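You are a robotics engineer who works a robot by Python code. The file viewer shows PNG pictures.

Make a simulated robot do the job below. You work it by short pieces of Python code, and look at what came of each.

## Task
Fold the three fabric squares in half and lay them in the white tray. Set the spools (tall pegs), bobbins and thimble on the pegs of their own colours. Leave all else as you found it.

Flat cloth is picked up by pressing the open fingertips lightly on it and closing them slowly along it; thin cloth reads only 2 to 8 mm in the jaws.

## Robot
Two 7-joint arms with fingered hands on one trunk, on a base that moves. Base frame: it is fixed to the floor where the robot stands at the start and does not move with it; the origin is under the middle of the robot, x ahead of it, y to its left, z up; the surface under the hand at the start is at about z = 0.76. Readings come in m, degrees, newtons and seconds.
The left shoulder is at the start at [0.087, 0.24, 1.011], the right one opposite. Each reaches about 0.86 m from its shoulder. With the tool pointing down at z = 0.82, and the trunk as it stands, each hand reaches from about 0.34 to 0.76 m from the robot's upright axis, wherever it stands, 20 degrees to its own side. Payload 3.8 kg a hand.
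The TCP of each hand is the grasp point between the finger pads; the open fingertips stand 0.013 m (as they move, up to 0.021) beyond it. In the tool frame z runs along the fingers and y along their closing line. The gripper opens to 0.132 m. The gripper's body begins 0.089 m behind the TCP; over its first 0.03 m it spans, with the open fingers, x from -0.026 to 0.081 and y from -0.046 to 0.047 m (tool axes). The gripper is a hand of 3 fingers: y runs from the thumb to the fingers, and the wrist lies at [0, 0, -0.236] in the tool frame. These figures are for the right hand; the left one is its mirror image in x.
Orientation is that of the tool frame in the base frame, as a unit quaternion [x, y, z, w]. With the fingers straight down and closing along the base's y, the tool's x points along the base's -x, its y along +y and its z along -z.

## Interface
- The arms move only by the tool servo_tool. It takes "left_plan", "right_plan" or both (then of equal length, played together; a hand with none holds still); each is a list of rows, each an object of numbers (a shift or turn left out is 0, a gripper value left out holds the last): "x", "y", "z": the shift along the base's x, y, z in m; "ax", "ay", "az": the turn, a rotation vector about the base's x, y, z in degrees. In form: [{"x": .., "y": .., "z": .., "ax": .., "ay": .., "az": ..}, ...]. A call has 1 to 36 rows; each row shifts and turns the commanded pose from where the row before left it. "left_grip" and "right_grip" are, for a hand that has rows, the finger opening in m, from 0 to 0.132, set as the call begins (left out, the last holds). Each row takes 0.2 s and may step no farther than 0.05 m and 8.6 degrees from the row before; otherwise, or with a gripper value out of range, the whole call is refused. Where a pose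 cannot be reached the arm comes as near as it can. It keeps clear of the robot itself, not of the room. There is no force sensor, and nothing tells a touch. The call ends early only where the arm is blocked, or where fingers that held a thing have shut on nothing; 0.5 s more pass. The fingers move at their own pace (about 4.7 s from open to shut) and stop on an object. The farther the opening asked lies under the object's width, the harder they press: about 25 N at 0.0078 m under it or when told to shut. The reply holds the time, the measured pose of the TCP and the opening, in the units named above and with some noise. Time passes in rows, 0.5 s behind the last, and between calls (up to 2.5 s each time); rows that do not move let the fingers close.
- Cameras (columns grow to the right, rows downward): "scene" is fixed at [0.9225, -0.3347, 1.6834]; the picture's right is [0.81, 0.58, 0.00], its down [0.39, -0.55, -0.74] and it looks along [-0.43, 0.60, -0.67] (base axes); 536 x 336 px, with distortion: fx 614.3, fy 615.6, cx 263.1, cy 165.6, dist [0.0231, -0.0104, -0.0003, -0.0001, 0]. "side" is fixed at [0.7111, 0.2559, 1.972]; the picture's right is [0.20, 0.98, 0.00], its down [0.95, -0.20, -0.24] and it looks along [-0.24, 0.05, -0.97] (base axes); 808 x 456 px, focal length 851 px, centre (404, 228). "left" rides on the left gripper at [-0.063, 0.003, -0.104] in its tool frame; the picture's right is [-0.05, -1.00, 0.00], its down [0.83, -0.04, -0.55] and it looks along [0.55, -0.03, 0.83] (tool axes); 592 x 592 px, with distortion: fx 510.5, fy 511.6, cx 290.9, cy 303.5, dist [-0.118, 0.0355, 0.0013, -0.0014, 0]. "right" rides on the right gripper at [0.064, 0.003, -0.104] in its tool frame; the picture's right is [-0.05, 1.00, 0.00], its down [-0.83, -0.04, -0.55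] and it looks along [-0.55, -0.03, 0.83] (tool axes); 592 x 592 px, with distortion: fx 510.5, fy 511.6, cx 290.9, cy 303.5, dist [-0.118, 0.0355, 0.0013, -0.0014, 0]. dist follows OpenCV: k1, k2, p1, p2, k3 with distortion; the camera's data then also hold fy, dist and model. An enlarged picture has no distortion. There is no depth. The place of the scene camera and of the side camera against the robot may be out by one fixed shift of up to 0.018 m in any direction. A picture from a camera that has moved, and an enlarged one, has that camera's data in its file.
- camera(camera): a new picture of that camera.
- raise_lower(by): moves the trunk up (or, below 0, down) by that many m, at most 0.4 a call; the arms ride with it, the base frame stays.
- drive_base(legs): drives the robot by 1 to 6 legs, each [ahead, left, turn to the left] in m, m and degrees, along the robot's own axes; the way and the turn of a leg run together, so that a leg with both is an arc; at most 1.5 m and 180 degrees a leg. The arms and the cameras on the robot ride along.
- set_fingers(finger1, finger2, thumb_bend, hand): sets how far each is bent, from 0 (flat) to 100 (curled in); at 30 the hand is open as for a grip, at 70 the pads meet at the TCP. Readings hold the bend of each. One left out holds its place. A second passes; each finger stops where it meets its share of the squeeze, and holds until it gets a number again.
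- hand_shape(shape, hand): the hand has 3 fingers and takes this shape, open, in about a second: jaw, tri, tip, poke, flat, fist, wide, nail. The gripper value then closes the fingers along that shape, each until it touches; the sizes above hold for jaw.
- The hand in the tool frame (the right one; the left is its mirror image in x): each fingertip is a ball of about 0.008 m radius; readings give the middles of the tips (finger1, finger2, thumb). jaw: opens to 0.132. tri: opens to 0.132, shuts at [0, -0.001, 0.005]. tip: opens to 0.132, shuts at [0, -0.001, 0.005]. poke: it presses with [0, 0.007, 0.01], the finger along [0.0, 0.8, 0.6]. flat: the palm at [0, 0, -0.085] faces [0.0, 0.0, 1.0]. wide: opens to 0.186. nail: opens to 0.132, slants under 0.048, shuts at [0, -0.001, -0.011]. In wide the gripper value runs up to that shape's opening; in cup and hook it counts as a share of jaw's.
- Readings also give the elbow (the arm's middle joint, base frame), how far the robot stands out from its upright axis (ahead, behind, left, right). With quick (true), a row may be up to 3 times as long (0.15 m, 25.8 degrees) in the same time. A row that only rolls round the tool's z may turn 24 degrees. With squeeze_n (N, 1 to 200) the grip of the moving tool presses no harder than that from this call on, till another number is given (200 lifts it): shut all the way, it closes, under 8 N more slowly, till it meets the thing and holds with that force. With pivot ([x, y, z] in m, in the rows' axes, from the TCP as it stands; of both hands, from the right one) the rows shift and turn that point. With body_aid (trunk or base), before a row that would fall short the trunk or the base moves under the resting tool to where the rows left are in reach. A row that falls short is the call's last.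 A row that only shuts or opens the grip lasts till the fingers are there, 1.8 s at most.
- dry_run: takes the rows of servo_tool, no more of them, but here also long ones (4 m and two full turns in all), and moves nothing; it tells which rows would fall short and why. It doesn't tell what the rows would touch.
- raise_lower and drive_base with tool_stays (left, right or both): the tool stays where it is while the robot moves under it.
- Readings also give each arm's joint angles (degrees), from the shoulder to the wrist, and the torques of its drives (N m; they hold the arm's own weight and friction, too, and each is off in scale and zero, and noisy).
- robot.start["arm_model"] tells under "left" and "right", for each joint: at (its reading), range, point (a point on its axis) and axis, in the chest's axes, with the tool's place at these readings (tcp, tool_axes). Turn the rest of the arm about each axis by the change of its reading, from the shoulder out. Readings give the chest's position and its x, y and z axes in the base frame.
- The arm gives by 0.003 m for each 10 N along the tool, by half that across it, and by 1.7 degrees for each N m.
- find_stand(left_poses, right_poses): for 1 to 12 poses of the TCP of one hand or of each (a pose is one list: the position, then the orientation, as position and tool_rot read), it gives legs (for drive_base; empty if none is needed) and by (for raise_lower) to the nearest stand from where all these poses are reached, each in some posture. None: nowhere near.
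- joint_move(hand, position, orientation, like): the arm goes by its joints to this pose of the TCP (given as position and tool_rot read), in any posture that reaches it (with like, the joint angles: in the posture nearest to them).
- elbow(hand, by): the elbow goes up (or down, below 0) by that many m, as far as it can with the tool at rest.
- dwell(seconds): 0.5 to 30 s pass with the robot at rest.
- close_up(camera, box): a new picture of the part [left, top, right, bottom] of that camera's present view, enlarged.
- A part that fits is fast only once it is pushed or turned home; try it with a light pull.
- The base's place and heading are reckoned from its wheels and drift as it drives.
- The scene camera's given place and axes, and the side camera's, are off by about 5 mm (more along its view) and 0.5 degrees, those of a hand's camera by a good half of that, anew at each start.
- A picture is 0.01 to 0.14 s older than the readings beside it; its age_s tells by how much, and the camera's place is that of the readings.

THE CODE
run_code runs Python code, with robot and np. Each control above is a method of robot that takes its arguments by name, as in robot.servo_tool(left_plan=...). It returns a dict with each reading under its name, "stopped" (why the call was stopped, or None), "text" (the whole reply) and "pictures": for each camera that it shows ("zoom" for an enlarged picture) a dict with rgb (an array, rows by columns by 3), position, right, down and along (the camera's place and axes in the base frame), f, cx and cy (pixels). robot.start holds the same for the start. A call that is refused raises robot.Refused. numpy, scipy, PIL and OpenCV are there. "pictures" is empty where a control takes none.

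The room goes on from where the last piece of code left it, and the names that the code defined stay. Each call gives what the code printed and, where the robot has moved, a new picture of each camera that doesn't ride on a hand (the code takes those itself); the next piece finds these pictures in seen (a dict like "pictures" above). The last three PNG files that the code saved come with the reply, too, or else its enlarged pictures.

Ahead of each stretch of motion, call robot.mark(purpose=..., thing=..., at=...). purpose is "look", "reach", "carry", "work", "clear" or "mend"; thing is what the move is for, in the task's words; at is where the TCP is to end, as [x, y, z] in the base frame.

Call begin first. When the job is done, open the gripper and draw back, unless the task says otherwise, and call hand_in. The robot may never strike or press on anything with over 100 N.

Request:
begin()

```text
The code runs in /workdir/runs/start0.
t: 0.0
left_position: [0.3852, 0.4024, 0.9504]
left_tool_rot: [-0.003, 1.0, 0.003, -0.002]
left_opening: 0.1319
left_shape: jaw
left_bend: [30.0, 30.0, 30.0]
left_fingertips: [[-0.0117, 0.074, 0.0056], [0.0114, 0.0742, 0.0049], [0.0003, -0.0751, 0.004]]
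left_joint angles: [54.8, 132.9, -18.9, 115.4, 127.8, -81.7, 112.8]
left_joint torques: [4.77, 10.08, 4.59, -3.83, -0.07, 0.07, 0.03]
left_elbow: [0.1029, 0.493, 1.2141]
right_position: [0.4395, 0.0246, 1.0071]
right_tool_rot: [0.003, 1.0, 0.0, 0.003]
right_opening: 0.1319
right_shape: jaw
right_bend: [30.0, 30.0, 30.0]
right_fingertips: [[0.0119, 0.0742, 0.005], [-0.0121, 0.0743, 0.0049], [-0.0008, -0.0749, 0.0044]]
right_joint angles: [147.1, 42.9, -78.2, 91.8, 118.7, -96.5, -6.4]
right_joint torques: [15.01, 2.63, 5.11, -4.34, 0.05, -0.07, -0.09]
right_elbow: [0.378, -0.264, 1.1951]
trunk travel left (down, up): [-0.323, 0.158]
robot x, y, heading: [-0.0021, 0.0021, -0.1]
stands out: [0.48, 0.28, 0.57, 0.32]
chest position: [0.0515, 0.0002, 1.0228]
chest axes: [[0.8566, 0.0, -0.516], [0.0, 1.0, 0.0], [0.516, 0.0, 0.8566]]
at 0 s; pictures: scene, side
```

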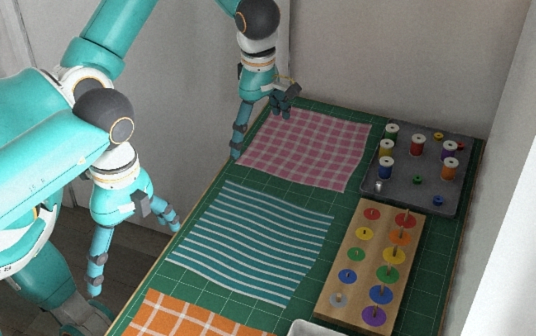

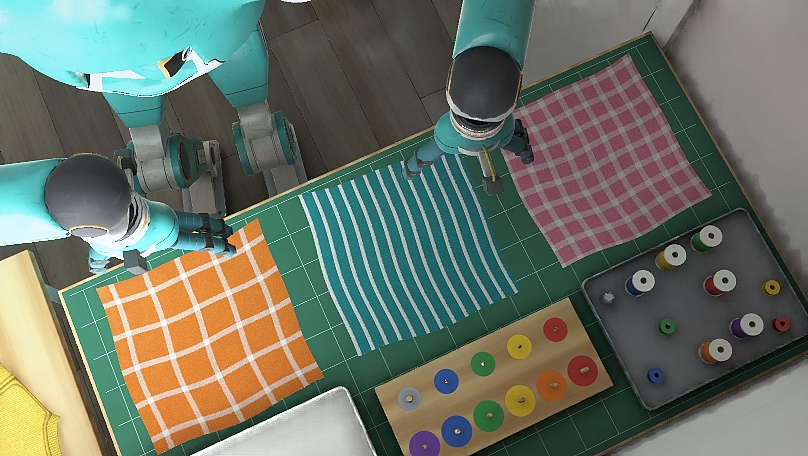

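```python
import numpy as np, cv2, json
from PIL import Image
print(robot.start.keys())
print(json.dumps(robot.start['arm_model'],default=lambda o:o.tolist() if hasattr(o,'tolist') else str(o)))
for k,p in robot.start['pictures'].items():
    print(k,{a:(b if a!='rgb' else b.shape) for a,b in p.items()})
L=robot.camera(camera='left'); R=robot.camera(camera='right')
print(L['text'])
def save(p,name,s=1):
    im=Image.fromarray(p['rgb'] if isinstance(p,dict) else p)
    if s!=1: im=im.resize((int(im.width*s),int(im.height*s)),Image.LANCZOS)
    im.save(name)
pl=L['pictures']['left']; pr=R['pictures']['right']
for p in (pl,pr): print({a:(b if a!='rgb' else b.shape) for a,b in p.items()})
save(pl,'l.png'); save(pr,'r.png')
save(robot.start['pictures']['side'],'s.png',2)
```

```text
dict_keys(['stopped', 'text', 't', 'left_position', 'left_tool_rot', 'left_opening', 'left_shape', 'left_bend', 'left_fingertips', 'left_joint angles', 'left_joint torques', 'left_elbow', 'right_position', 'right_tool_rot', 'right_opening', 'right_shape', 'right_bend', 'right_fingertips', 'right_joint angles', 'right_joint torques', 'right_elbow', 'trunk travel left (down, up)', 'robot x, y, heading', 'stands out', 'chest position', 'chest axes', 'pictures', 'arm_model'])
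{"left": {"at": [54.8, 132.89, -18.87, 115.44, 127.77, -81.67, 112.81], "range": [[-66.0, 170.0], [-23.0, 147.0], [-147.0, 147.0], [2.0, 144.0], [-164.0, 164.0], [-115.0, 115.0], [-172.0, 172.0]], "point": [[0.02, 0.1739, 0.0], [0.0367, 0.2404, 0.0083], [0.0024, 0.3165, 0.0571], [-0.0544, 0.4927, 0.1894], [0.028, 0.4772, 0.2434], [0.202, 0.4006, 0.3128], [0.2302, 0.401, 0.2656]], "axis": [[0.0, -0.9553, -0.2955], [0.5765, -0.2415, 0.7806], [0.3544, -0.7869, -0.5051], [0.5102, 0.6154, -0.6008], [-0.8599, 0.3785, -0.3426], [-0.3256, -0.9235, -0.203], [-0.5137, -0.0074, 0.8579]], "slides": [false, false, false, false, false, false, false], "tcp": [0.3234, 0.4023, 0.11], "tool_axes": [[-0.8579, -0.0044, -0.5137], [-0.0076, 1.0, 0.0041], [0.5137, 0.0074, -0.8579]]}, "right": {"at": [147.1, 42.89, -78.19, 91.84, 118.66, -96.47, -6.45], "range": [[-66.0, 170.0], [-23.0, 147.0], [-147.0, 147.0], [2.0, 144.0], [-164.0, 164.0], [-115.0, 115.0], [-172.0, 172.0]], "point": [[0.02, -0.1739, 0.0], [0.0311, -0.2318, 0.0358], [0.0784, -0.2503, 0.1182], [0.1906, -0.2643, 0.3157], [0.2092, -0.1751, 0.3561], [0.2179, 0.0245, 0.3882], [0.2465, 0.0246, 0.3413]], "axis": [[0.0, -0.9553, 0.2955], [0.8396, -0.1605, -0.5189], [0.4894, -0.1908, 0.8509], [-0.8701, -0.0411, 0.4912], [0.043, 0.9864, 0.1587], [0.8481, -0.12, 0.516], [0.5198, 0.0006, -0.8543]], "slides": [false, false, false, false, false, false, false], "tcp": [0.3408, 0.0247, 0.1863], "tool_axes": [[-0.8542, 0.0077, -0.5198], [0.0063, 1.0, 0.0045], [0.5198, 0.0006, -0.8543]]}}
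scene {'position': array([ 0.9225, -0.3347,  1.6834]), 'right': array([0.8132, 0.582 , 0.    ]), 'down': array([ 0.3905, -0.5456, -0.7416]), 'along': array([-0.4316,  0.603 , -0.6709]), 'f': 614.3, 'cx': 263.1, 'cy': 165.6, 'fy': 615.6, 'dist': array([ 0.0231, -0.0104, -0.0003, -0.0001,  0.    ]), 'model': 'radial', 'age_s': 0.095, 'rgb': (336, 536, 3)}
right {'position': array([0.3749, 0.028 , 1.11  ]), 'right': array([0.0576, 0.9983, 0.0013]), 'down': array([ 0.828 , -0.0485,  0.5588]), 'along': array([ 0.5579, -0.0311, -0.8294]), 'f': 510.5, 'cx': 290.9, 'cy': 303.5, 'fy': 511.6, 'dist': array([-0.118 ,  0.0355,  0.0013, -0.0014,  0.    ]), 'model': 'radial', 'age_s': 0.092, 'rgb': (592, 592, 3)}
left {'position': array([0.4481, 0.4056, 1.0542]), 'right': array([ 0.0585, -0.9983, -0.0082]), 'down': array([-0.8287, -0.0532,  0.557 ]), 'along': array([-0.5565, -0.0259, -0.8305]), 'f': 510.5, 'cx': 290.9, 'cy': 303.5, 'fy': 511.6, 'dist': array([-0.118 ,  0.0355,  0.0013, -0.0014,  0.    ]), 'model': 'radial', 'age_s': 0.097, 'rgb': (592, 592, 3)}
side {'position': array([0.7111, 0.2559, 1.972 ]), 'right': array([0.2024, 0.9793, 0.    ]), 'down': array([ 0.9495, -0.1963, -0.2447]), 'along': array([-0.2397,  0.0495, -0.9696]), 'f': 850.9, 'cx': 404.0, 'cy': 228.0, 'age_s': 0.11, 'rgb': (456, 808, 3)}
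taken
{'position': array([0.4481, 0.4056, 1.0542]), 'right': array([ 0.0585, -0.9983, -0.0082]), 'down': array([-0.8287, -0.0532,  0.557 ]), 'along': array([-0.5565, -0.0259, -0.8305]), 'f': 510.5, 'cx': 290.9, 'cy': 303.5, 'fy': 511.6, 'dist': array([-0.118 ,  0.0355,  0.0013, -0.0014,  0.    ]), 'model': 'radial', 'age_s': 0.097, 'rgb': (592, 592, 3)}
{'position': array([0.3749, 0.028 , 1.11  ]), 'right': array([0.0576, 0.9983, 0.0013]), 'down': array([ 0.828 , -0.0485,  0.5588]), 'along': array([ 0.5579, -0.0311, -0.8294]), 'f': 510.5, 'cx': 290.9, 'cy': 303.5, 'fy': 511.6, 'dist': array([-0.118 ,  0.0355,  0.0013, -0.0014,  0.    ]), 'model': 'radial', 'age_s': 0.092, 'rgb': (592, 592, 3)}
at 0 s; pictures: l.png, r.png, s.png
```

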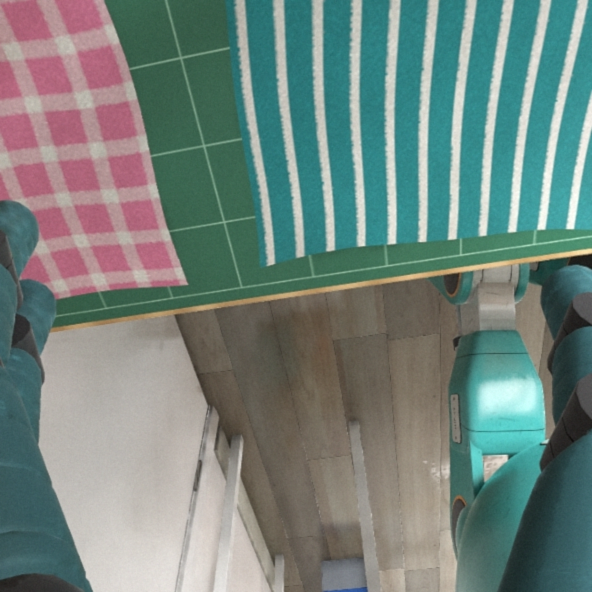

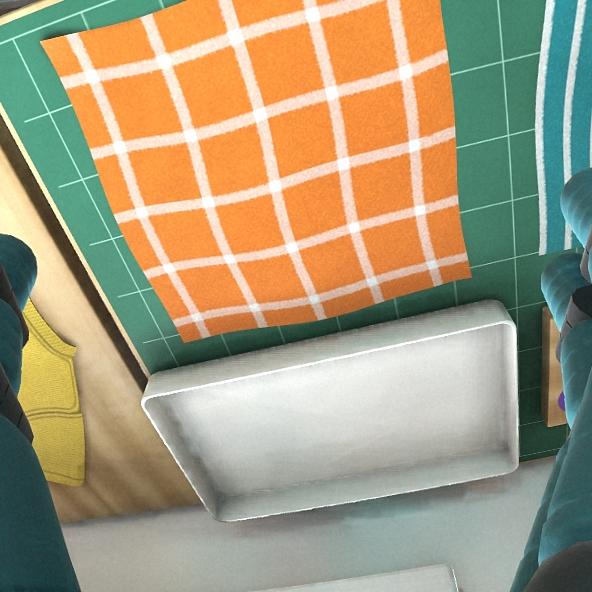

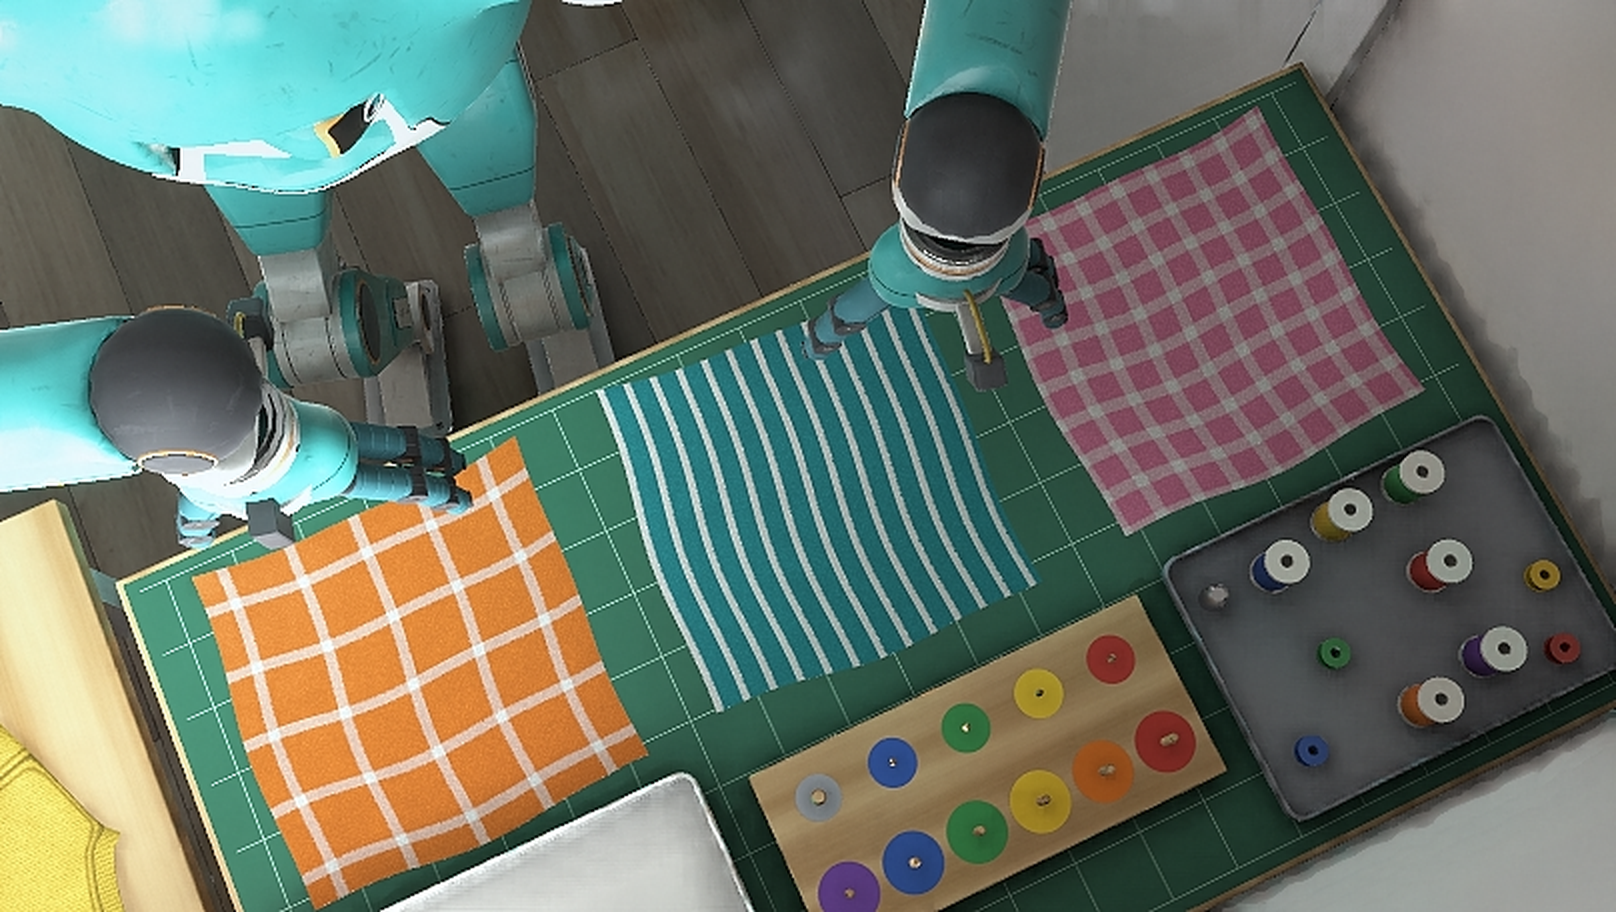

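```python
from scipy.spatial.transform import Rotation as Rot
def KD(p):
    K=np.array([[p['f'],0,p['cx']],[0,p.get('fy',p['f']),p['cy']],[0,0,1.]])
    D=np.array(p['dist'],float) if p.get('dist') is not None else np.zeros(5)
    return K,D
def RM(p): return np.array([p['right'],p['down'],p['along']],float)
def proj(p,P):
    P=np.atleast_2d(np.array(P,float)); K,D=KD(p)
    c=(P-p['position'])@RM(p).T
    x=c[:,0]/c[:,2]; y=c[:,1]/c[:,2]; r2=x*x+y*y
    k=1+D[0]*r2+D[1]*r2*r2+D[4]*r2**3
    xd=x*k+2*D[2]*x*y+D[3]*(r2+2*x*x); yd=y*k+D[2]*(r2+2*y*y)+2*D[3]*x*y
    uv=np.stack([K[0,0]*xd+K[0,2],K[1,1]*yd+K[1,2]],1)
    uv[(c[:,2]<0.01)|(r2>1.5)]=-1e4
    return uv
def ray(p,uv):
    uv=np.atleast_2d(np.array(uv,float)); K,D=KD(p)
    n=cv2.undistortPointsIter(uv.reshape(-1,1,2),K,D,None,None,(3,50,1e-9)).reshape(-1,2)
    d=np.c_[n,np.ones(len(n))]@np.linalg.inv(RM(p)).T
    return d/np.linalg.norm(d,axis=1,keepdims=True)
def back(p,uv,z):
    d=ray(p,uv); t=(z-p['position'][2])/d[:,2]
    return p['position']+d*t[:,None]
def tri(obs):
    A=np.zeros((3,3)); b=np.zeros(3)
    for p,uv in obs:
        d=ray(p,uv)[0]; M=np.eye(3)-np.outer(d,d); A+=M; b+=M@p['position']
    X=np.linalg.solve(A,b)
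    return X,[float(np.linalg.norm(np.cross(X-p['position'],ray(p,uv)[0]))) for p,uv in obs]
def ortho(p,z,xr,yr,res=0.001,grid=0.05):
    # picture: up = +x, left = +y
    xs=np.arange(xr[1],xr[0],-res); ys=np.arange(yr[1],yr[0],-res)
    X,Y=np.meshgrid(xs,ys,indexing='ij')
    uv=proj(p,np.c_[X.ravel(),Y.ravel(),np.full(X.size,z)]).astype(np.float32)
    im=cv2.remap(p['rgb'],uv[:,0].reshape(X.shape),uv[:,1].reshape(X.shape),cv2.INTER_CUBIC)
    if grid:
        for x in np.arange(np.ceil(xr[0]/grid)*grid,xr[1],grid):
            r=int(round((xr[1]-x)/res)); cv2.line(im,(0,r),(12,r),(255,255,0),1); cv2.putText(im,'%.2f'%x,(14,r+4),0,0.4,(255,255,0),1)
        for y in np.arange(np.ceil(yr[0]/grid)*grid,yr[1],grid):
            c=int(round((yr[1]-y)/res)); cv2.line(im,(c,0),(c,12),(255,255,0),1); cv2.putText(im,'%.2f'%y,(c-14,24),0,0.4,(255,255,0),1)
    return im
side0=robot.start['pictures']['side']; scene0=robot.start['pictures']['scene']; pl0=pl; pr0=pr
print(proj(side0,[pr['position'],pl['position']])*2)
save(ortho(side0,0.76,(0.2,1.0),(-0.35,0.9)),'o1.png')
save(ortho(scene0,0.76,(0.2,1.0),(-0.35,0.9)),'o2.png')
a=ortho(pr,0.76,(0.2,1.0),(-0.35,0.9)); b=ortho(pl,0.76,(0.2,1.0),(-0.35,0.9))
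save(np.maximum(a,b),'o3.png')
```

```text
[[260.4213883  336.50427183]
 [973.45744938 359.38903884]]
at 0 s; pictures: o1.png, o2.png, o3.png
```

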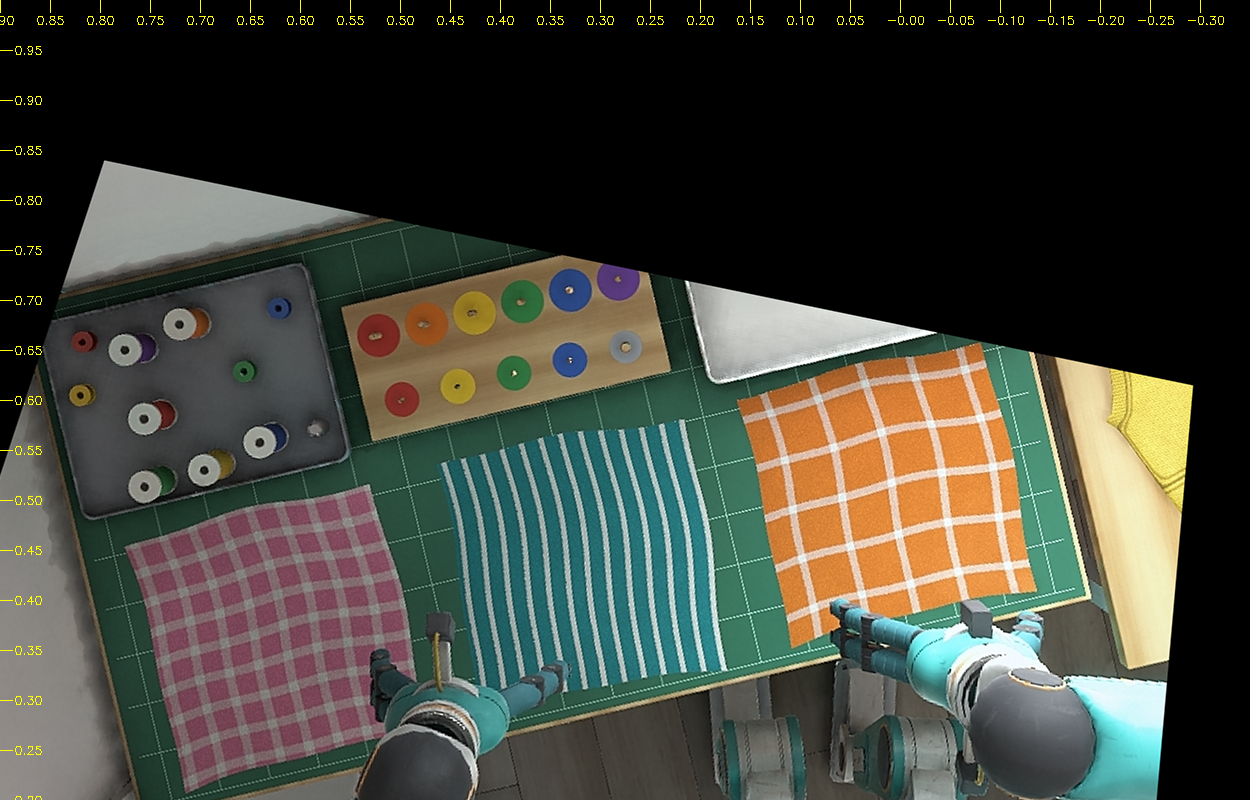

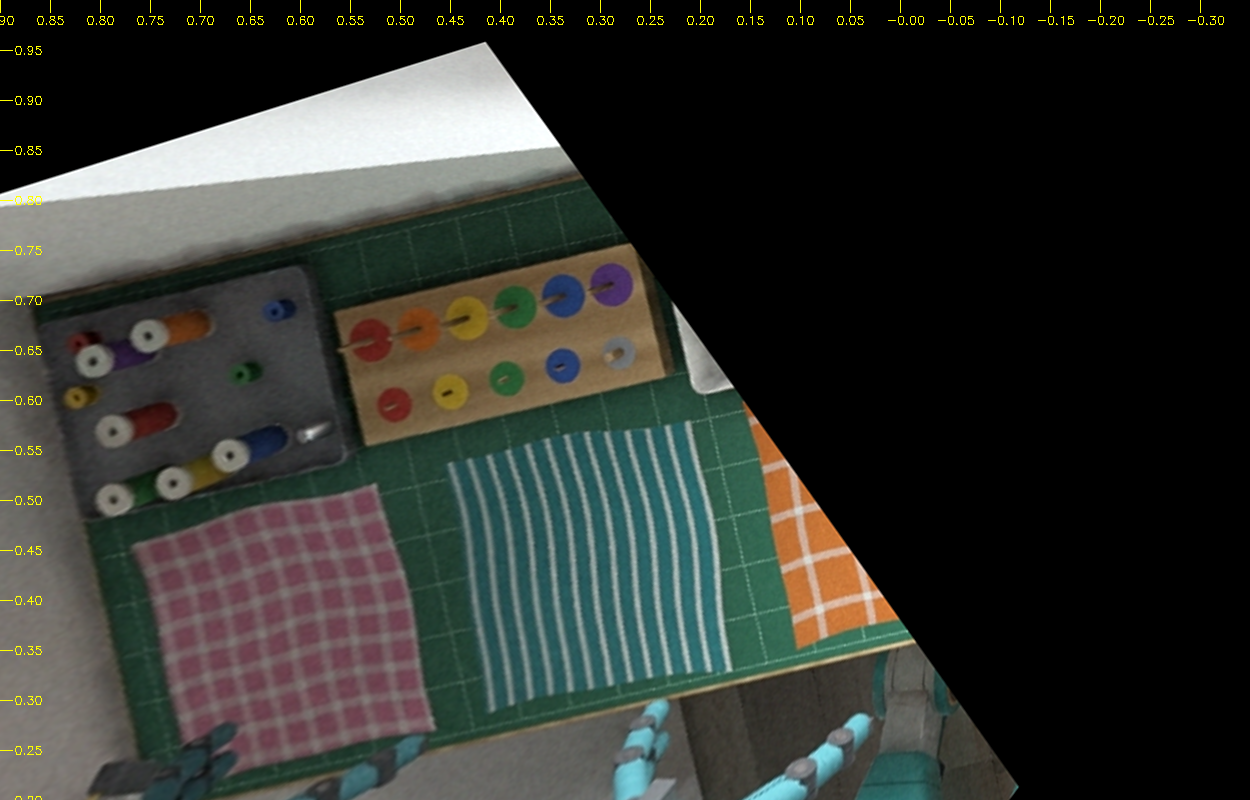

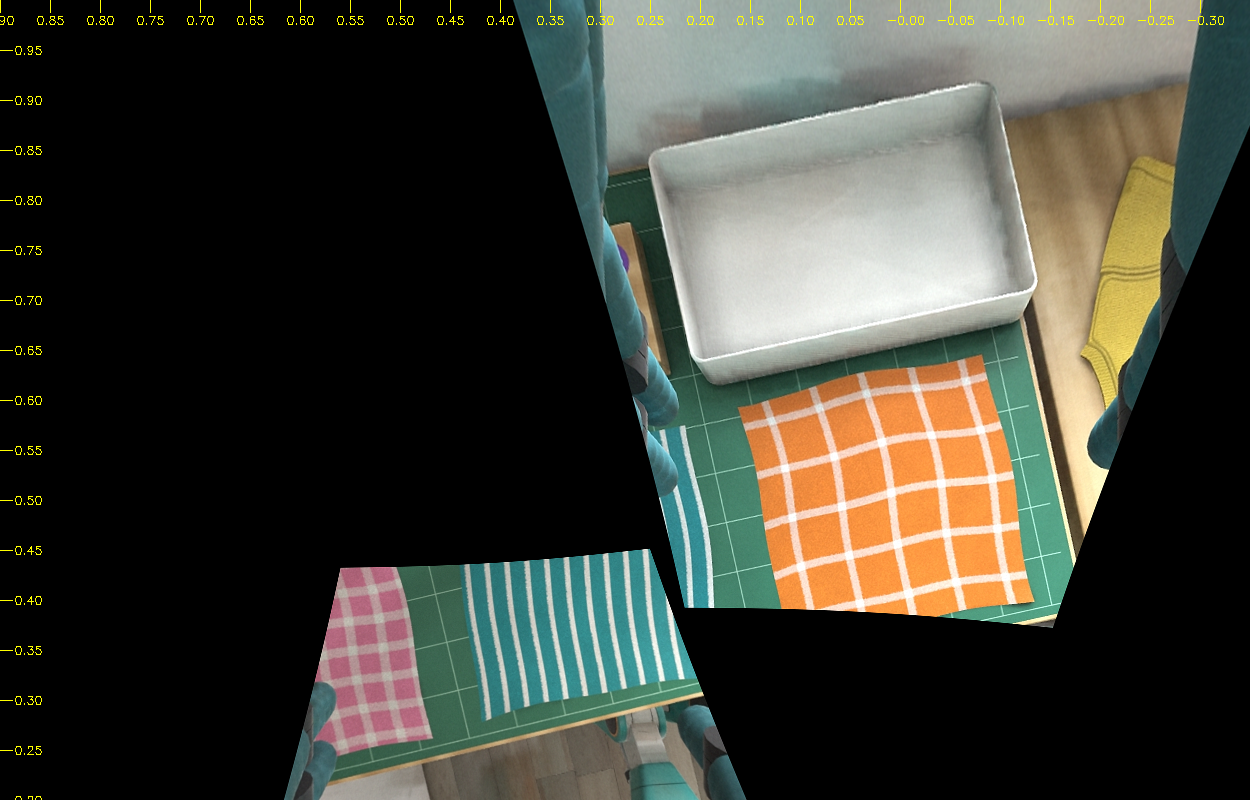

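```python
def zoom(cam,box):
    return robot.close_up(camera=cam,box=list(box))['pictures']['zoom']
z1=zoom('side',[570,195,808,425]); print({a:(b if a!='rgb' else b.shape) for a,b in z1.items()})
z2=zoom('side',[365,285,625,456]); print(z2['rgb'].shape)
z3=zoom('scene',[350,110,500,230]); print(z3['rgb'].shape)
save(z1,'z1.png');save(z2,'z2.png');save(z3,'z3.png')
```

```text
{'position': array([0.7111, 0.2559, 1.972 ]), 'right': array([0.2024, 0.9793, 0.    ]), 'down': array([ 0.9495, -0.1963, -0.2447]), 'along': array([-0.2397,  0.0495, -0.9696]), 'f': 1687.0, 'cx': 7.0, 'cy': 65.4, 'age_s': 0.11, 'rgb': (456, 808, 3)}
(456, 808, 3)
(332, 536, 3)
at 0 s; pictures: z1.png, z2.png, z3.png
```

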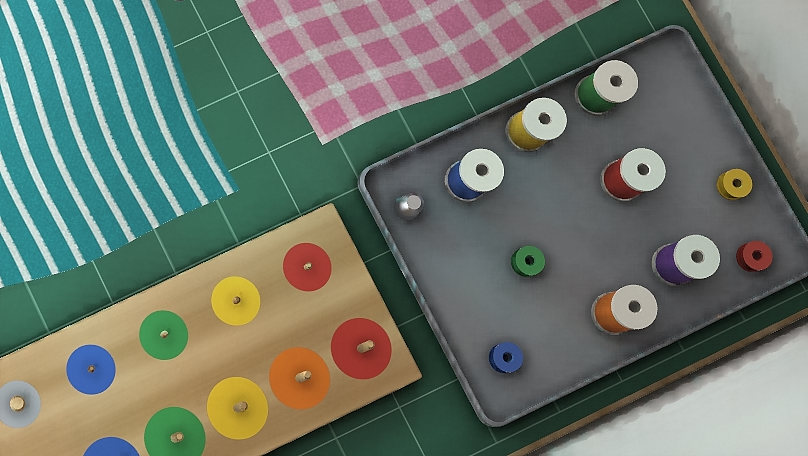

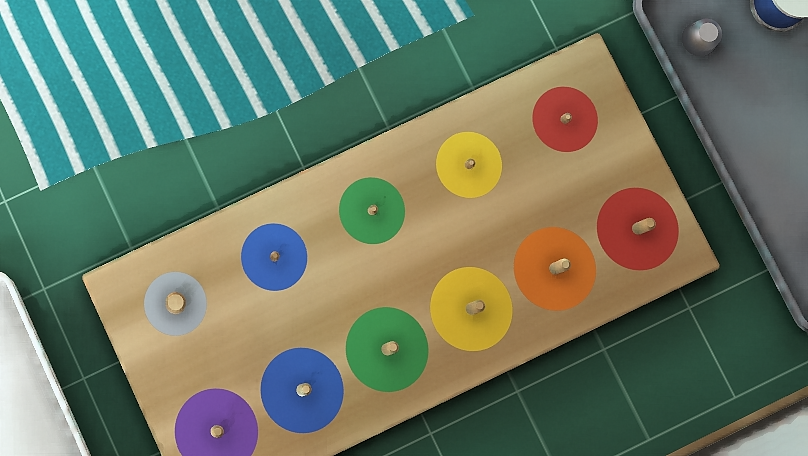

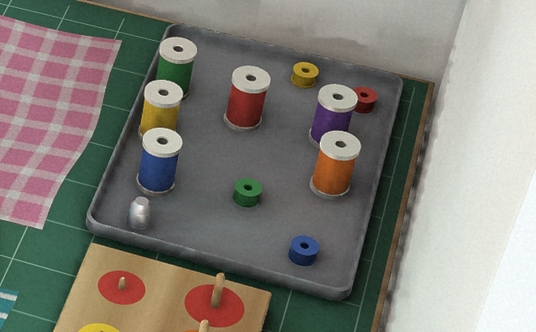

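```python
z4=zoom('scene',[300,190,446,336]); z5=zoom('scene',[60,0,330,310]); z6=zoom('side',[20,120,260,300])
save(z4,'z4.png');save(z5,'z5.png');save(z6,'z6.png')
```

```text
at 0 s; pictures: z4.png, z5.png, z6.png
```

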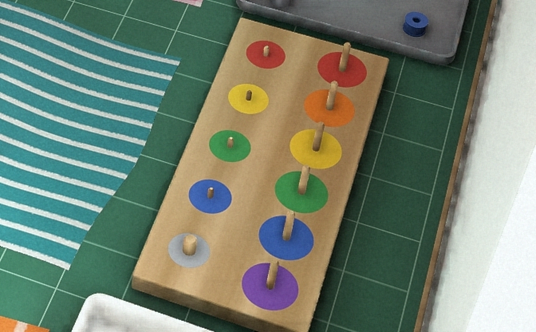

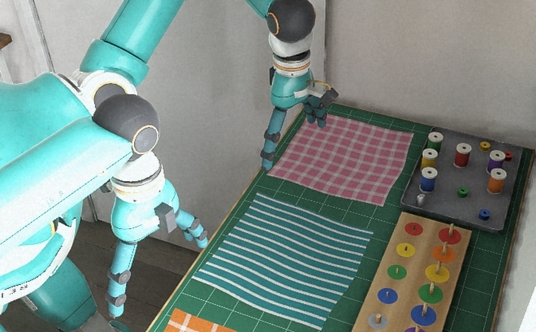

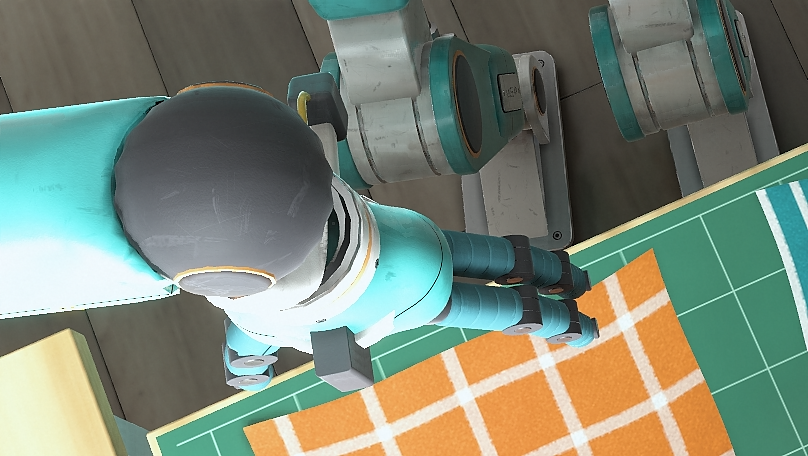

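```python
zr=zoom('right',[330,470,530,592]); save(zr,'a.png')
print({a:(b if a!='rgb' else b.shape) for a,b in zr.items()})
zs=zoom('scene',[400,0,536,336]); save(zs,'b.png')
zl=zoom('left',[0,250,592,592]); save(zl,'c.png')
r=robot.dry_run(left_plan=[{'x':0.1,'y':-0.2,'z':-0.05,'az':-40}])
print(r)
```

```text
{'position': array([0.3749, 0.028 , 1.11  ]), 'right': array([0.0576, 0.9983, 0.0013]), 'down': array([ 0.828 , -0.0485,  0.5588]), 'along': array([ 0.5579, -0.0311, -0.8294]), 'f': 1407.6, 'cx': -109.4, 'cy': -320.0, 'age_s': 0.092, 'rgb': (592, 592, 3)}
{'stopped': None, 'text': 'every row is in reach\nleft fingertips at the last pose, as now bent (base frame): [[0.542, 0.252, 0.896], [0.523, 0.267, 0.896], [0.437, 0.145, 0.896]]', 'every row is in reach': '', 'left fingertips at the last pose, as now bent (base frame)': [[0.542, 0.252, 0.896], [0.523, 0.267, 0.896], [0.437, 0.145, 0.896]], 'pictures': {}}
at 0 s; pictures: scene, side, a.png, b.png, c.png
```

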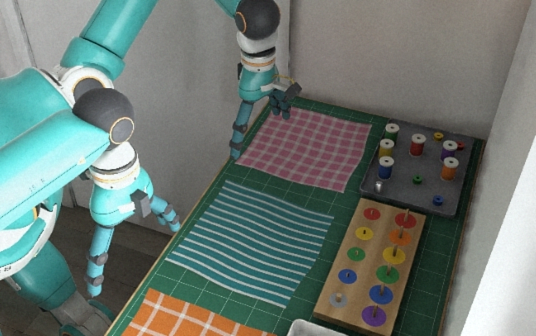

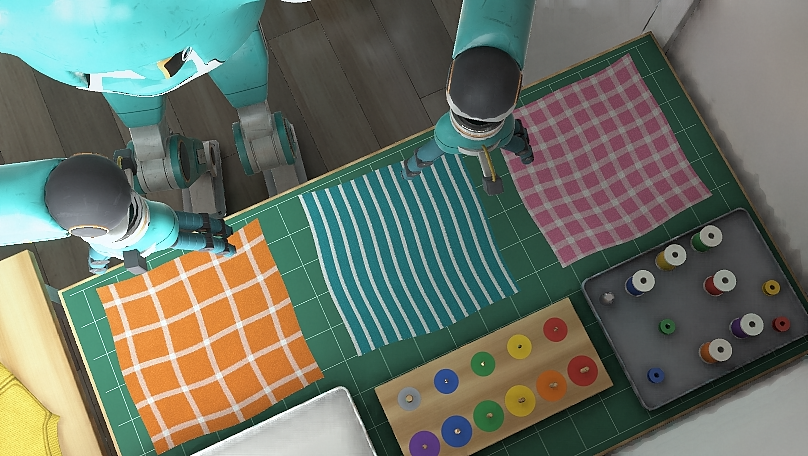

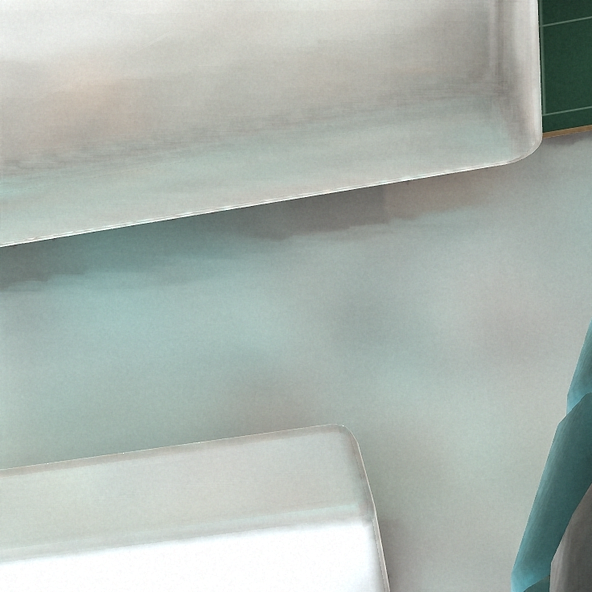

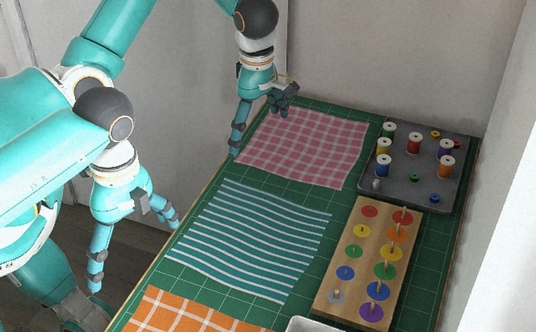

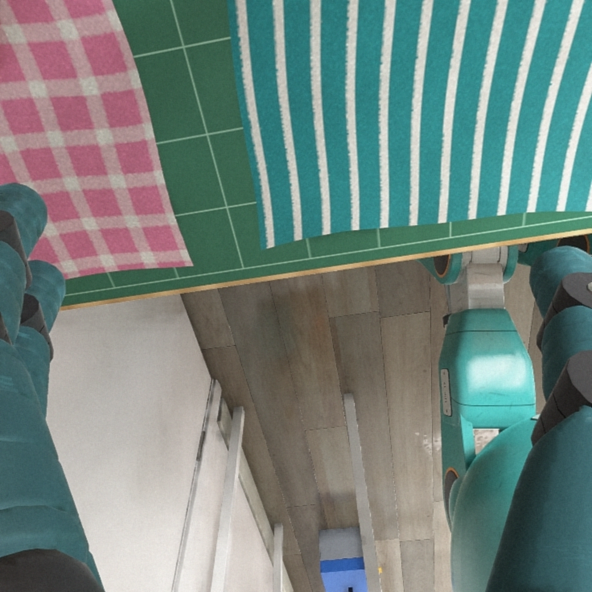

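```python
from scipy.optimize import least_squares
from scipy.ndimage import map_coordinates, gaussian_filter
psi0=np.radians(11.8)
def Rz(a): c,s=np.cos(a),np.sin(a); return np.array([[c,-s,0],[s,c,0],[0,0,1.]])
def xform(p,R,t):
    # camera data expressed in a new frame: X_new = R X + t
    q=dict(p); q['position']=R@p['position']+t
    for k in ('right','down','along'): q[k]=R@p[k]
    return q
R0=Rz(-psi0)
o=ortho(xform(side0,R0,np.zeros(3)),0.76,(0.3,0.92),(-0.32,0.76),res=0.0007); save(o,'o1.png')
o=ortho(xform(pr0,R0,np.zeros(3)),0.76,(0.3,0.92),(-0.32,0.76),res=0.0007)
o=np.maximum(o,ortho(xform(pl0,R0,np.zeros(3)),0.76,(0.3,0.92),(-0.32,0.76),res=0.0007)); save(o,'o2.png')
```

```text
at 0 s; pictures: o1.png, o2.png
```

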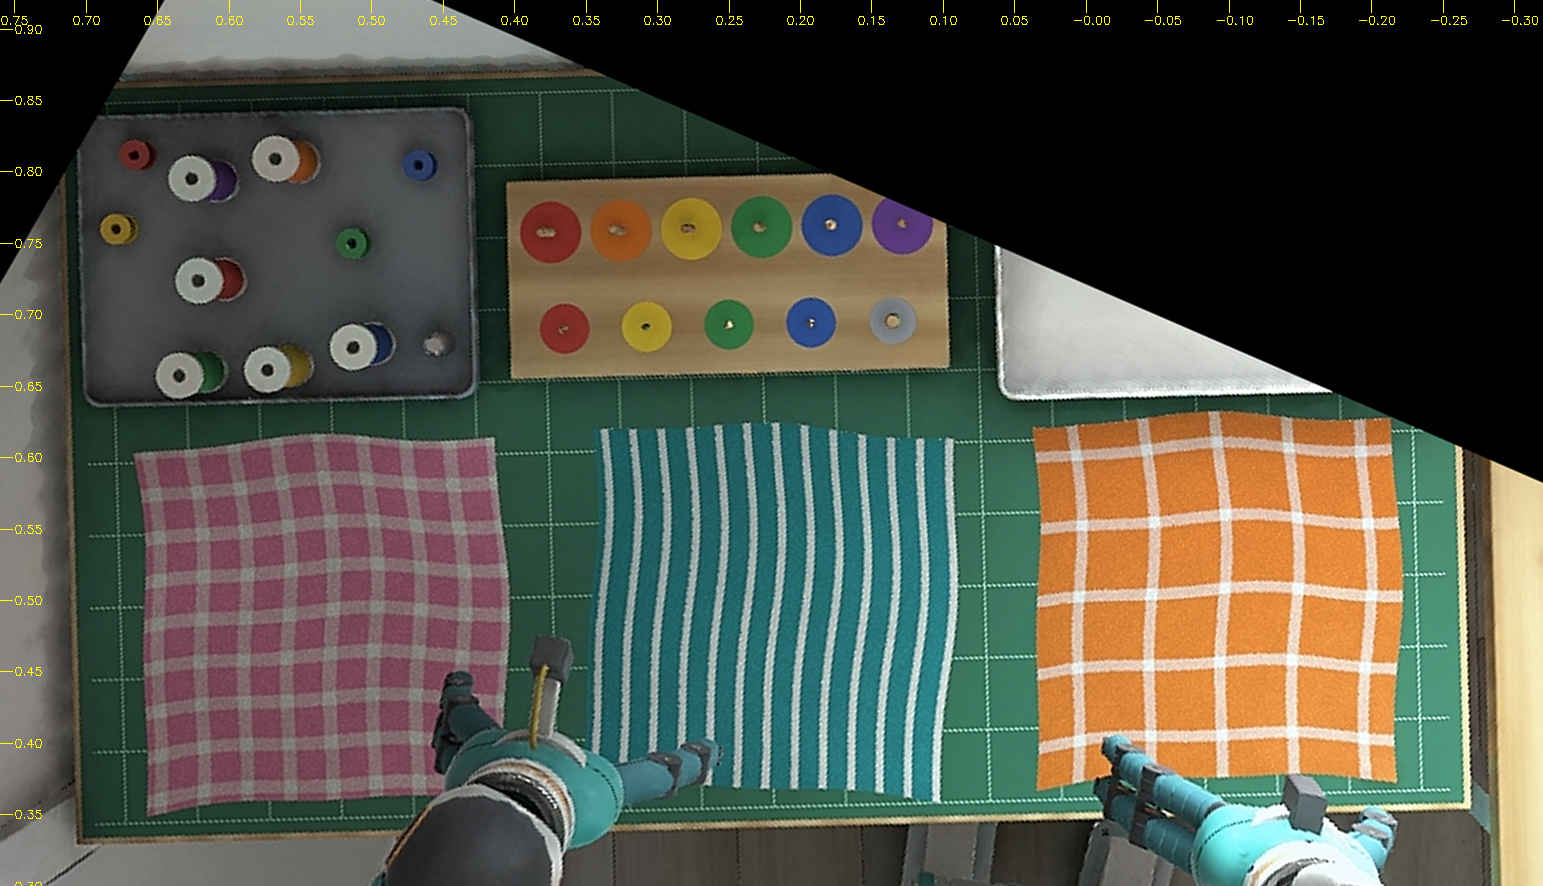

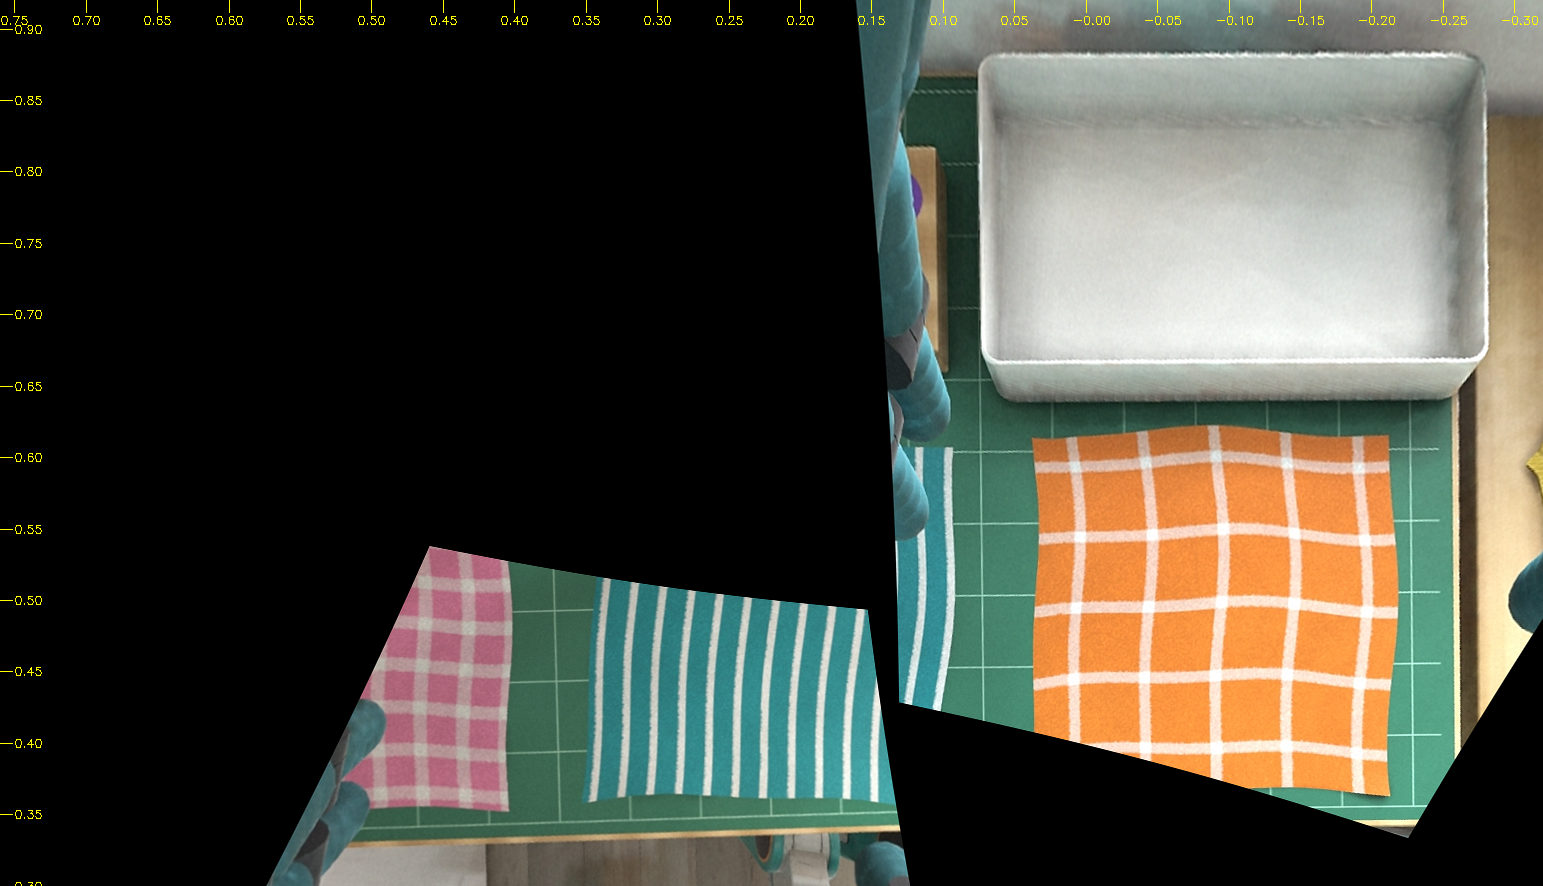

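```python
def inv(R,t): return R.T,-R.T@t
# G frame: origin near-right grid crossing on the mat surface. base = Rg@G+tg
Rg=Rz(np.radians(13.2)); tg=Rz(psi0)@np.array([0.362,-0.229,0.76])
def toG(p,Rg_=None,tg_=None):
    R,t=inv(Rg if Rg_ is None else Rg_, tg if tg_ is None else tg_); return xform(p,R,t)
def perturb(p,x):
    q=dict(p); R=Rot.from_rotvec(x[:3]).as_matrix()
    for k in ('right','down','along'): q[k]=R@p[k]
    q['position']=p['position']+x[3:6]; return q
def orthon(p):
    U,S,V=np.linalg.svd(RM(p)); M=U@V; q=dict(p); q['right'],q['down'],q['along']=M; return q
def gridpts(step=0.004):
    P=[];N=[]
    for u in np.arange(0,0.501,0.05):
        for v in np.arange(-0.015,0.915,step):
            if abs((v+0.025)%0.05-0.025)>0.008: P.append([u,v,0]);N.append([1,0,0])
    for v in np.arange(0,0.901,0.05):
        for u in np.arange(0.0,0.5,step):
            if abs((u+0.025)%0.05-0.025)>0.008: P.append([u,v,0]);N.append([0,1,0])
    return np.array(P,float),np.array(N,float)
GP,GN=gridpts()
def find_lines(p,w):
    im=p['rgb'].astype(float); H,W=im.shape[:2]
    s=np.linspace(-w,w,41); T=np.cross(GN,[0,0,1.])
    uv0=proj(p,GP); ok=(uv0[:,0]>4)&(uv0[:,0]<W-5)&(uv0[:,1]>4)&(uv0[:,1]<H-5)
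    P=GP[ok];N=GN[ok];T=T[ok]
    if len(P)==0: return np.zeros((0,2)),P,N
    prof=0
    for dt in (-0.0015,-0.0005,0.0005,0.0015):
        Q=P[:,None,:]+N[:,None,:]*s[None,:,None]+T[:,None,:]*dt
        uv=proj(p,Q.reshape(-1,3))
        prof=prof+np.stack([map_coordinates(im[:,:,c],[uv[:,1],uv[:,0]],order=1,cval=-1000) for c in range(3)],1).reshape(len(P),len(s),3)/4
    med=np.median(prof,1); br=prof.sum(2)/3; b0=np.median(br,1)
    green=(med[:,1]>1.2*med[:,0])&(med[:,1]>1.08*med[:,2])&(med[:,2]>0.95*med[:,0])&(br.min(1)>0.7*b0)
    ends=(abs(br[:,:3].mean(1)-b0)<0.12*b0)&(abs(br[:,-3:].mean(1)-b0)<0.12*b0)
    d=br-b0[:,None]; pk=d.max(1)
    good=green&ends&(pk>0.13*b0)&(pk<1.5*b0)
    wgt=np.clip(d-0.4*pk[:,None],0,None); c=(wgt*s).sum(1)/(wgt.sum(1)+1e-9)
    sd=np.sqrt((wgt*(s[None]-c[:,None])**2).sum(1)/(wgt.sum(1)+1e-9)); good&=sd<0.0013
    return proj(p,(P+N*c[:,None])[good]),P[good],N[good]
def fit_grid(pics,ws=(0.014,0.007,0.005),prior=(0.01,0.02),verbose=True):
    # pics: pictures of one camera at one pose, in G frame. returns the 6 correction values
    x=np.zeros(6)
    for w in ws:
        obs=[(p,)+find_lines(perturb(p,x),w) for p in pics]
        obs=[(ray(p,uv),P,N) for p,uv,P,N in obs if len(P)]
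        D=np.vstack([o[0] for o in obs]);P=np.vstack([o[1] for o in obs]);N=np.vstack([o[2] for o in obs])
        def res(x):
            d=D@Rot.from_rotvec(x[:3]).as_matrix().T; c=pics[0]['position']+x[3:]
            X=c+d*(-c[2]/d[:,2])[:,None]
            return np.r_[((X-P)*N).sum(1)/0.0003,x[:3]/prior[0],x[3:]/prior[1]]
        s=least_squares(res,x,loss='soft_l1',x_scale=0.001); x=s.x
    r=res(x)[:-6]*0.3
    if verbose:
        C=np.linalg.inv(s.jac.T@s.jac)
        print('n',len(r),'med|r| mm %.3f'%np.median(abs(r)),'rot deg',np.degrees(x[:3]).round(2),'shift mm',(x[3:]*1000).round(1),'sd',(np.sqrt(np.diag(C))[3:]*1000).round(1))
    return x
def tiles(cam,W,H,n):
    out=[]
    for i in range(n):
        for j in range(n):
            out.append(zoom(cam,[int(W*i/n),int(H*j/n),int(W*(i+1)/n),int(H*(j+1)/n)]))
    return out
Tside=tiles('side',808,456,3); Tscene=tiles('scene',536,336,3); Tr=tiles('right',592,592,2); Tl=tiles('left',592,592,2)
X={}
for n,ps in (('side',[side0]),('sideZ',Tside),('scene',[scene0]),('sceneZ',Tscene),('r',[pr0]),('rZ',Tr),('l',[pl0]),('lZ',Tl)):
    print(n); X[n]=fit_grid([toG(orthon(p)) for p in ps])
```

```text
side
n 560 med|r| mm 0.028 rot deg [-0.09  0.09 -0.05] shift mm [ -5.6   5.1 -10.1] sd [0.6 0.3 0.1]
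sideZ
n 544 med|r| mm 0.015 rot deg [-0.09  0.12 -0.04] shift mm [ -5.6   4.8 -10.1] sd [0.6 0.3 0.1]
scene
n 380 med|r| mm 0.149 rot deg [0.17 0.23 0.16] shift mm [-0.2 11.8 -9.5] sd [0.4 0.3 0.3]
sceneZ
n 524 med|r| mm 0.022 rot deg [0.13 0.27 0.19] shift mm [ 0.3 12.6 -8.7] sd [0.2 0.1 0.2]
r
n 195 med|r| mm 0.037 rot deg [-0.29  0.16  0.83] shift mm [ 4.5  2.2 -0.5] sd [0.1 0.4 0.1]
rZ
n 198 med|r| mm 0.020 rot deg [-0.33  0.18  0.81] shift mm [ 4.4  2.4 -0.5] sd [0.1 0.3 0.1]
l
n 129 med|r| mm 0.025 rot deg [-0.45 -0.04 -0.1 ] shift mm [4.6 3.7 4.3] sd [1.1 0.7 0.8]
lZ
n 118 med|r| mm 0.012 rot deg [-0.45 -0.01 -0.11] shift mm [4.9 3.8 4.2] sd [1.3 0.9 0.9]
at 0 s; pictures: 038_zoom.png, 039_zoom.png, 040_zoom.png
```

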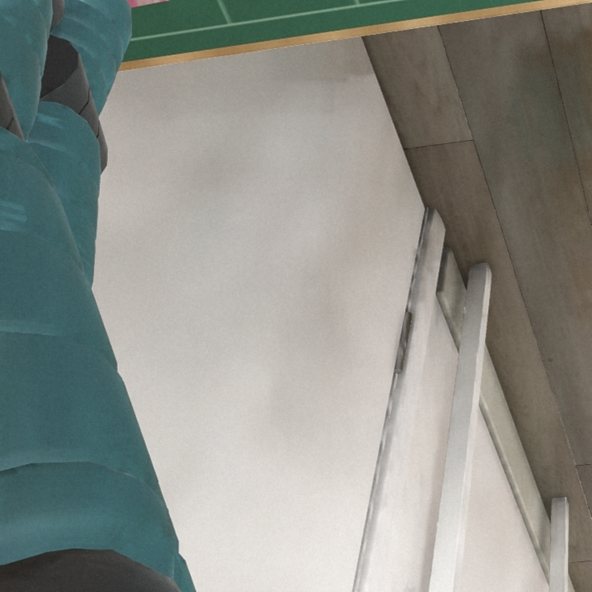

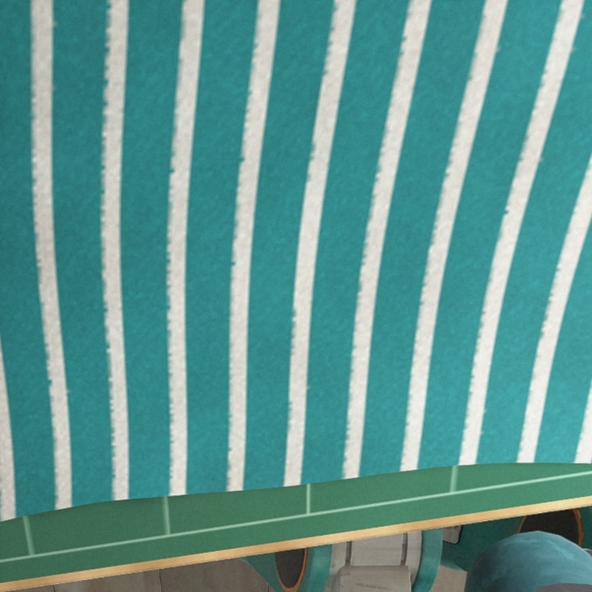

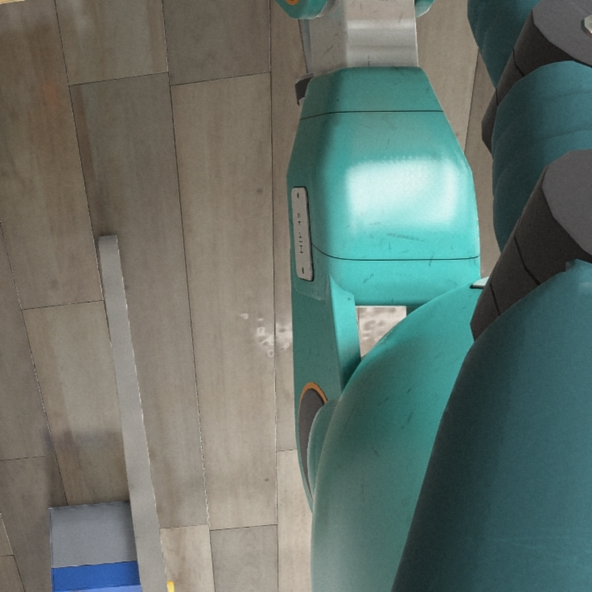

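```python
def half(p):
    q=orthon(p); q['cx']=p['cx']-0.5; q['cy']=p['cy']-0.5; return q
for n,ps in (('side',[side0]),('sideZ',Tside),('scene',[scene0]),('sceneZ',Tscene),('r',[pr0]),('rZ',Tr),('l',[pl0]),('lZ',Tl)):
    print(n); X[n]=fit_grid([toG(half(p)) for p in ps])
POSE={}
for cam,p,k in (('side',side0,'sideZ'),('scene',scene0,'sceneZ')):
    q=perturb(toG(half(p)),X[k]); POSE[cam]={a:q[a] for a in ('position','right','down','along')}
def G(p,cam):
    q=half(p); q.update(POSE[cam]); return q
def ZG(cam,P,halfw):
    # enlarged picture around G point P, half width in m
    base=G(side0 if cam=='side' else scene0,cam); H,W=base['rgb'].shape[:2]
    uv=proj(base,P)[0]; d=(np.array(P)-base['position'])@base['along']; w=halfw*base['f']/d; h=w*H/W
    box=[max(0,uv[0]-w),max(0,uv[1]-h),min(W,uv[0]+w),min(H,uv[1]+h)]
    return G(zoom(cam,[int(round(b)) for b in box]),cam)
sideG=G(side0,'side'); sceneG=G(scene0,'scene')
prG=perturb(toG(half(pr0)),X['rZ']); plG=perturb(toG(half(pl0)),X['lZ'])
print(POSE)
save(ortho(sideG,0.0,(-0.05,0.56),(-0.08,0.98),res=0.0007),'o1.png')
save(ortho(sceneG,0.0,(-0.05,0.56),(-0.08,0.98),res=0.0007),'o2.png')
save(np.maximum(ortho(prG,0.0,(-0.05,0.56),(-0.08,0.98),res=0.0007),ortho(plG,0.0,(-0.05,0.56),(-0.08,0.98),res=0.0007)),'o3.png')
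```

```text
side
n 564 med|r| mm 0.027 rot deg [-0.09  0.11 -0.04] shift mm [ -6.1   4.7 -10. ] sd [0.6 0.3 0.1]
sideZ
n 544 med|r| mm 0.018 rot deg [-0.09  0.13 -0.04] shift mm [ -5.7   4.7 -10.1] sd [0.6 0.3 0.1]
scene
n 378 med|r| mm 0.158 rot deg [0.2  0.28 0.19] shift mm [ 0.  11.6 -9.2] sd [0.4 0.3 0.3]
sceneZ
n 525 med|r| mm 0.023 rot deg [0.14 0.29 0.21] shift mm [ 0.4 12.6 -8.6] sd [0.2 0.1 0.2]
r
n 195 med|r| mm 0.035 rot deg [-0.32  0.19  0.81] shift mm [ 4.3  2.2 -0.6] sd [0.1 0.4 0.1]
rZ
n 197 med|r| mm 0.019 rot deg [-0.34  0.19  0.8 ] shift mm [ 4.3  2.3 -0.6] sd [0.1 0.3 0.1]
l
n 130 med|r| mm 0.024 rot deg [-0.41 -0.09 -0.12] shift mm [4.6 3.7 4.1] sd [1.1 0.7 0.8]
lZ
n 118 med|r| mm 0.011 rot deg [-0.43 -0.02 -0.12] shift mm [4.9 3.9 4. ] sd [1.3 0.9 0.9]
{'side': {'position': array([0.38875503, 0.32926632, 1.20193998]), 'right': array([ 0.42134495,  0.90689736, -0.00237088]), 'down': array([ 0.87875591, -0.40891386, -0.24612497]), 'along': array([-0.22417957,  0.10162009, -0.9692352 ])}, 'scene': {'position': array([ 0.46578417, -0.28616478,  0.91476311]), 'right': array([ 0.92321601,  0.38426291, -0.00377074]), 'down': array([ 0.2540004 , -0.61755664, -0.74438404]), 'along': array([-0.28836782,  0.68626949, -0.6677411 ])}}
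at 0 s; pictures: o1.png, o2.png, o3.png
```

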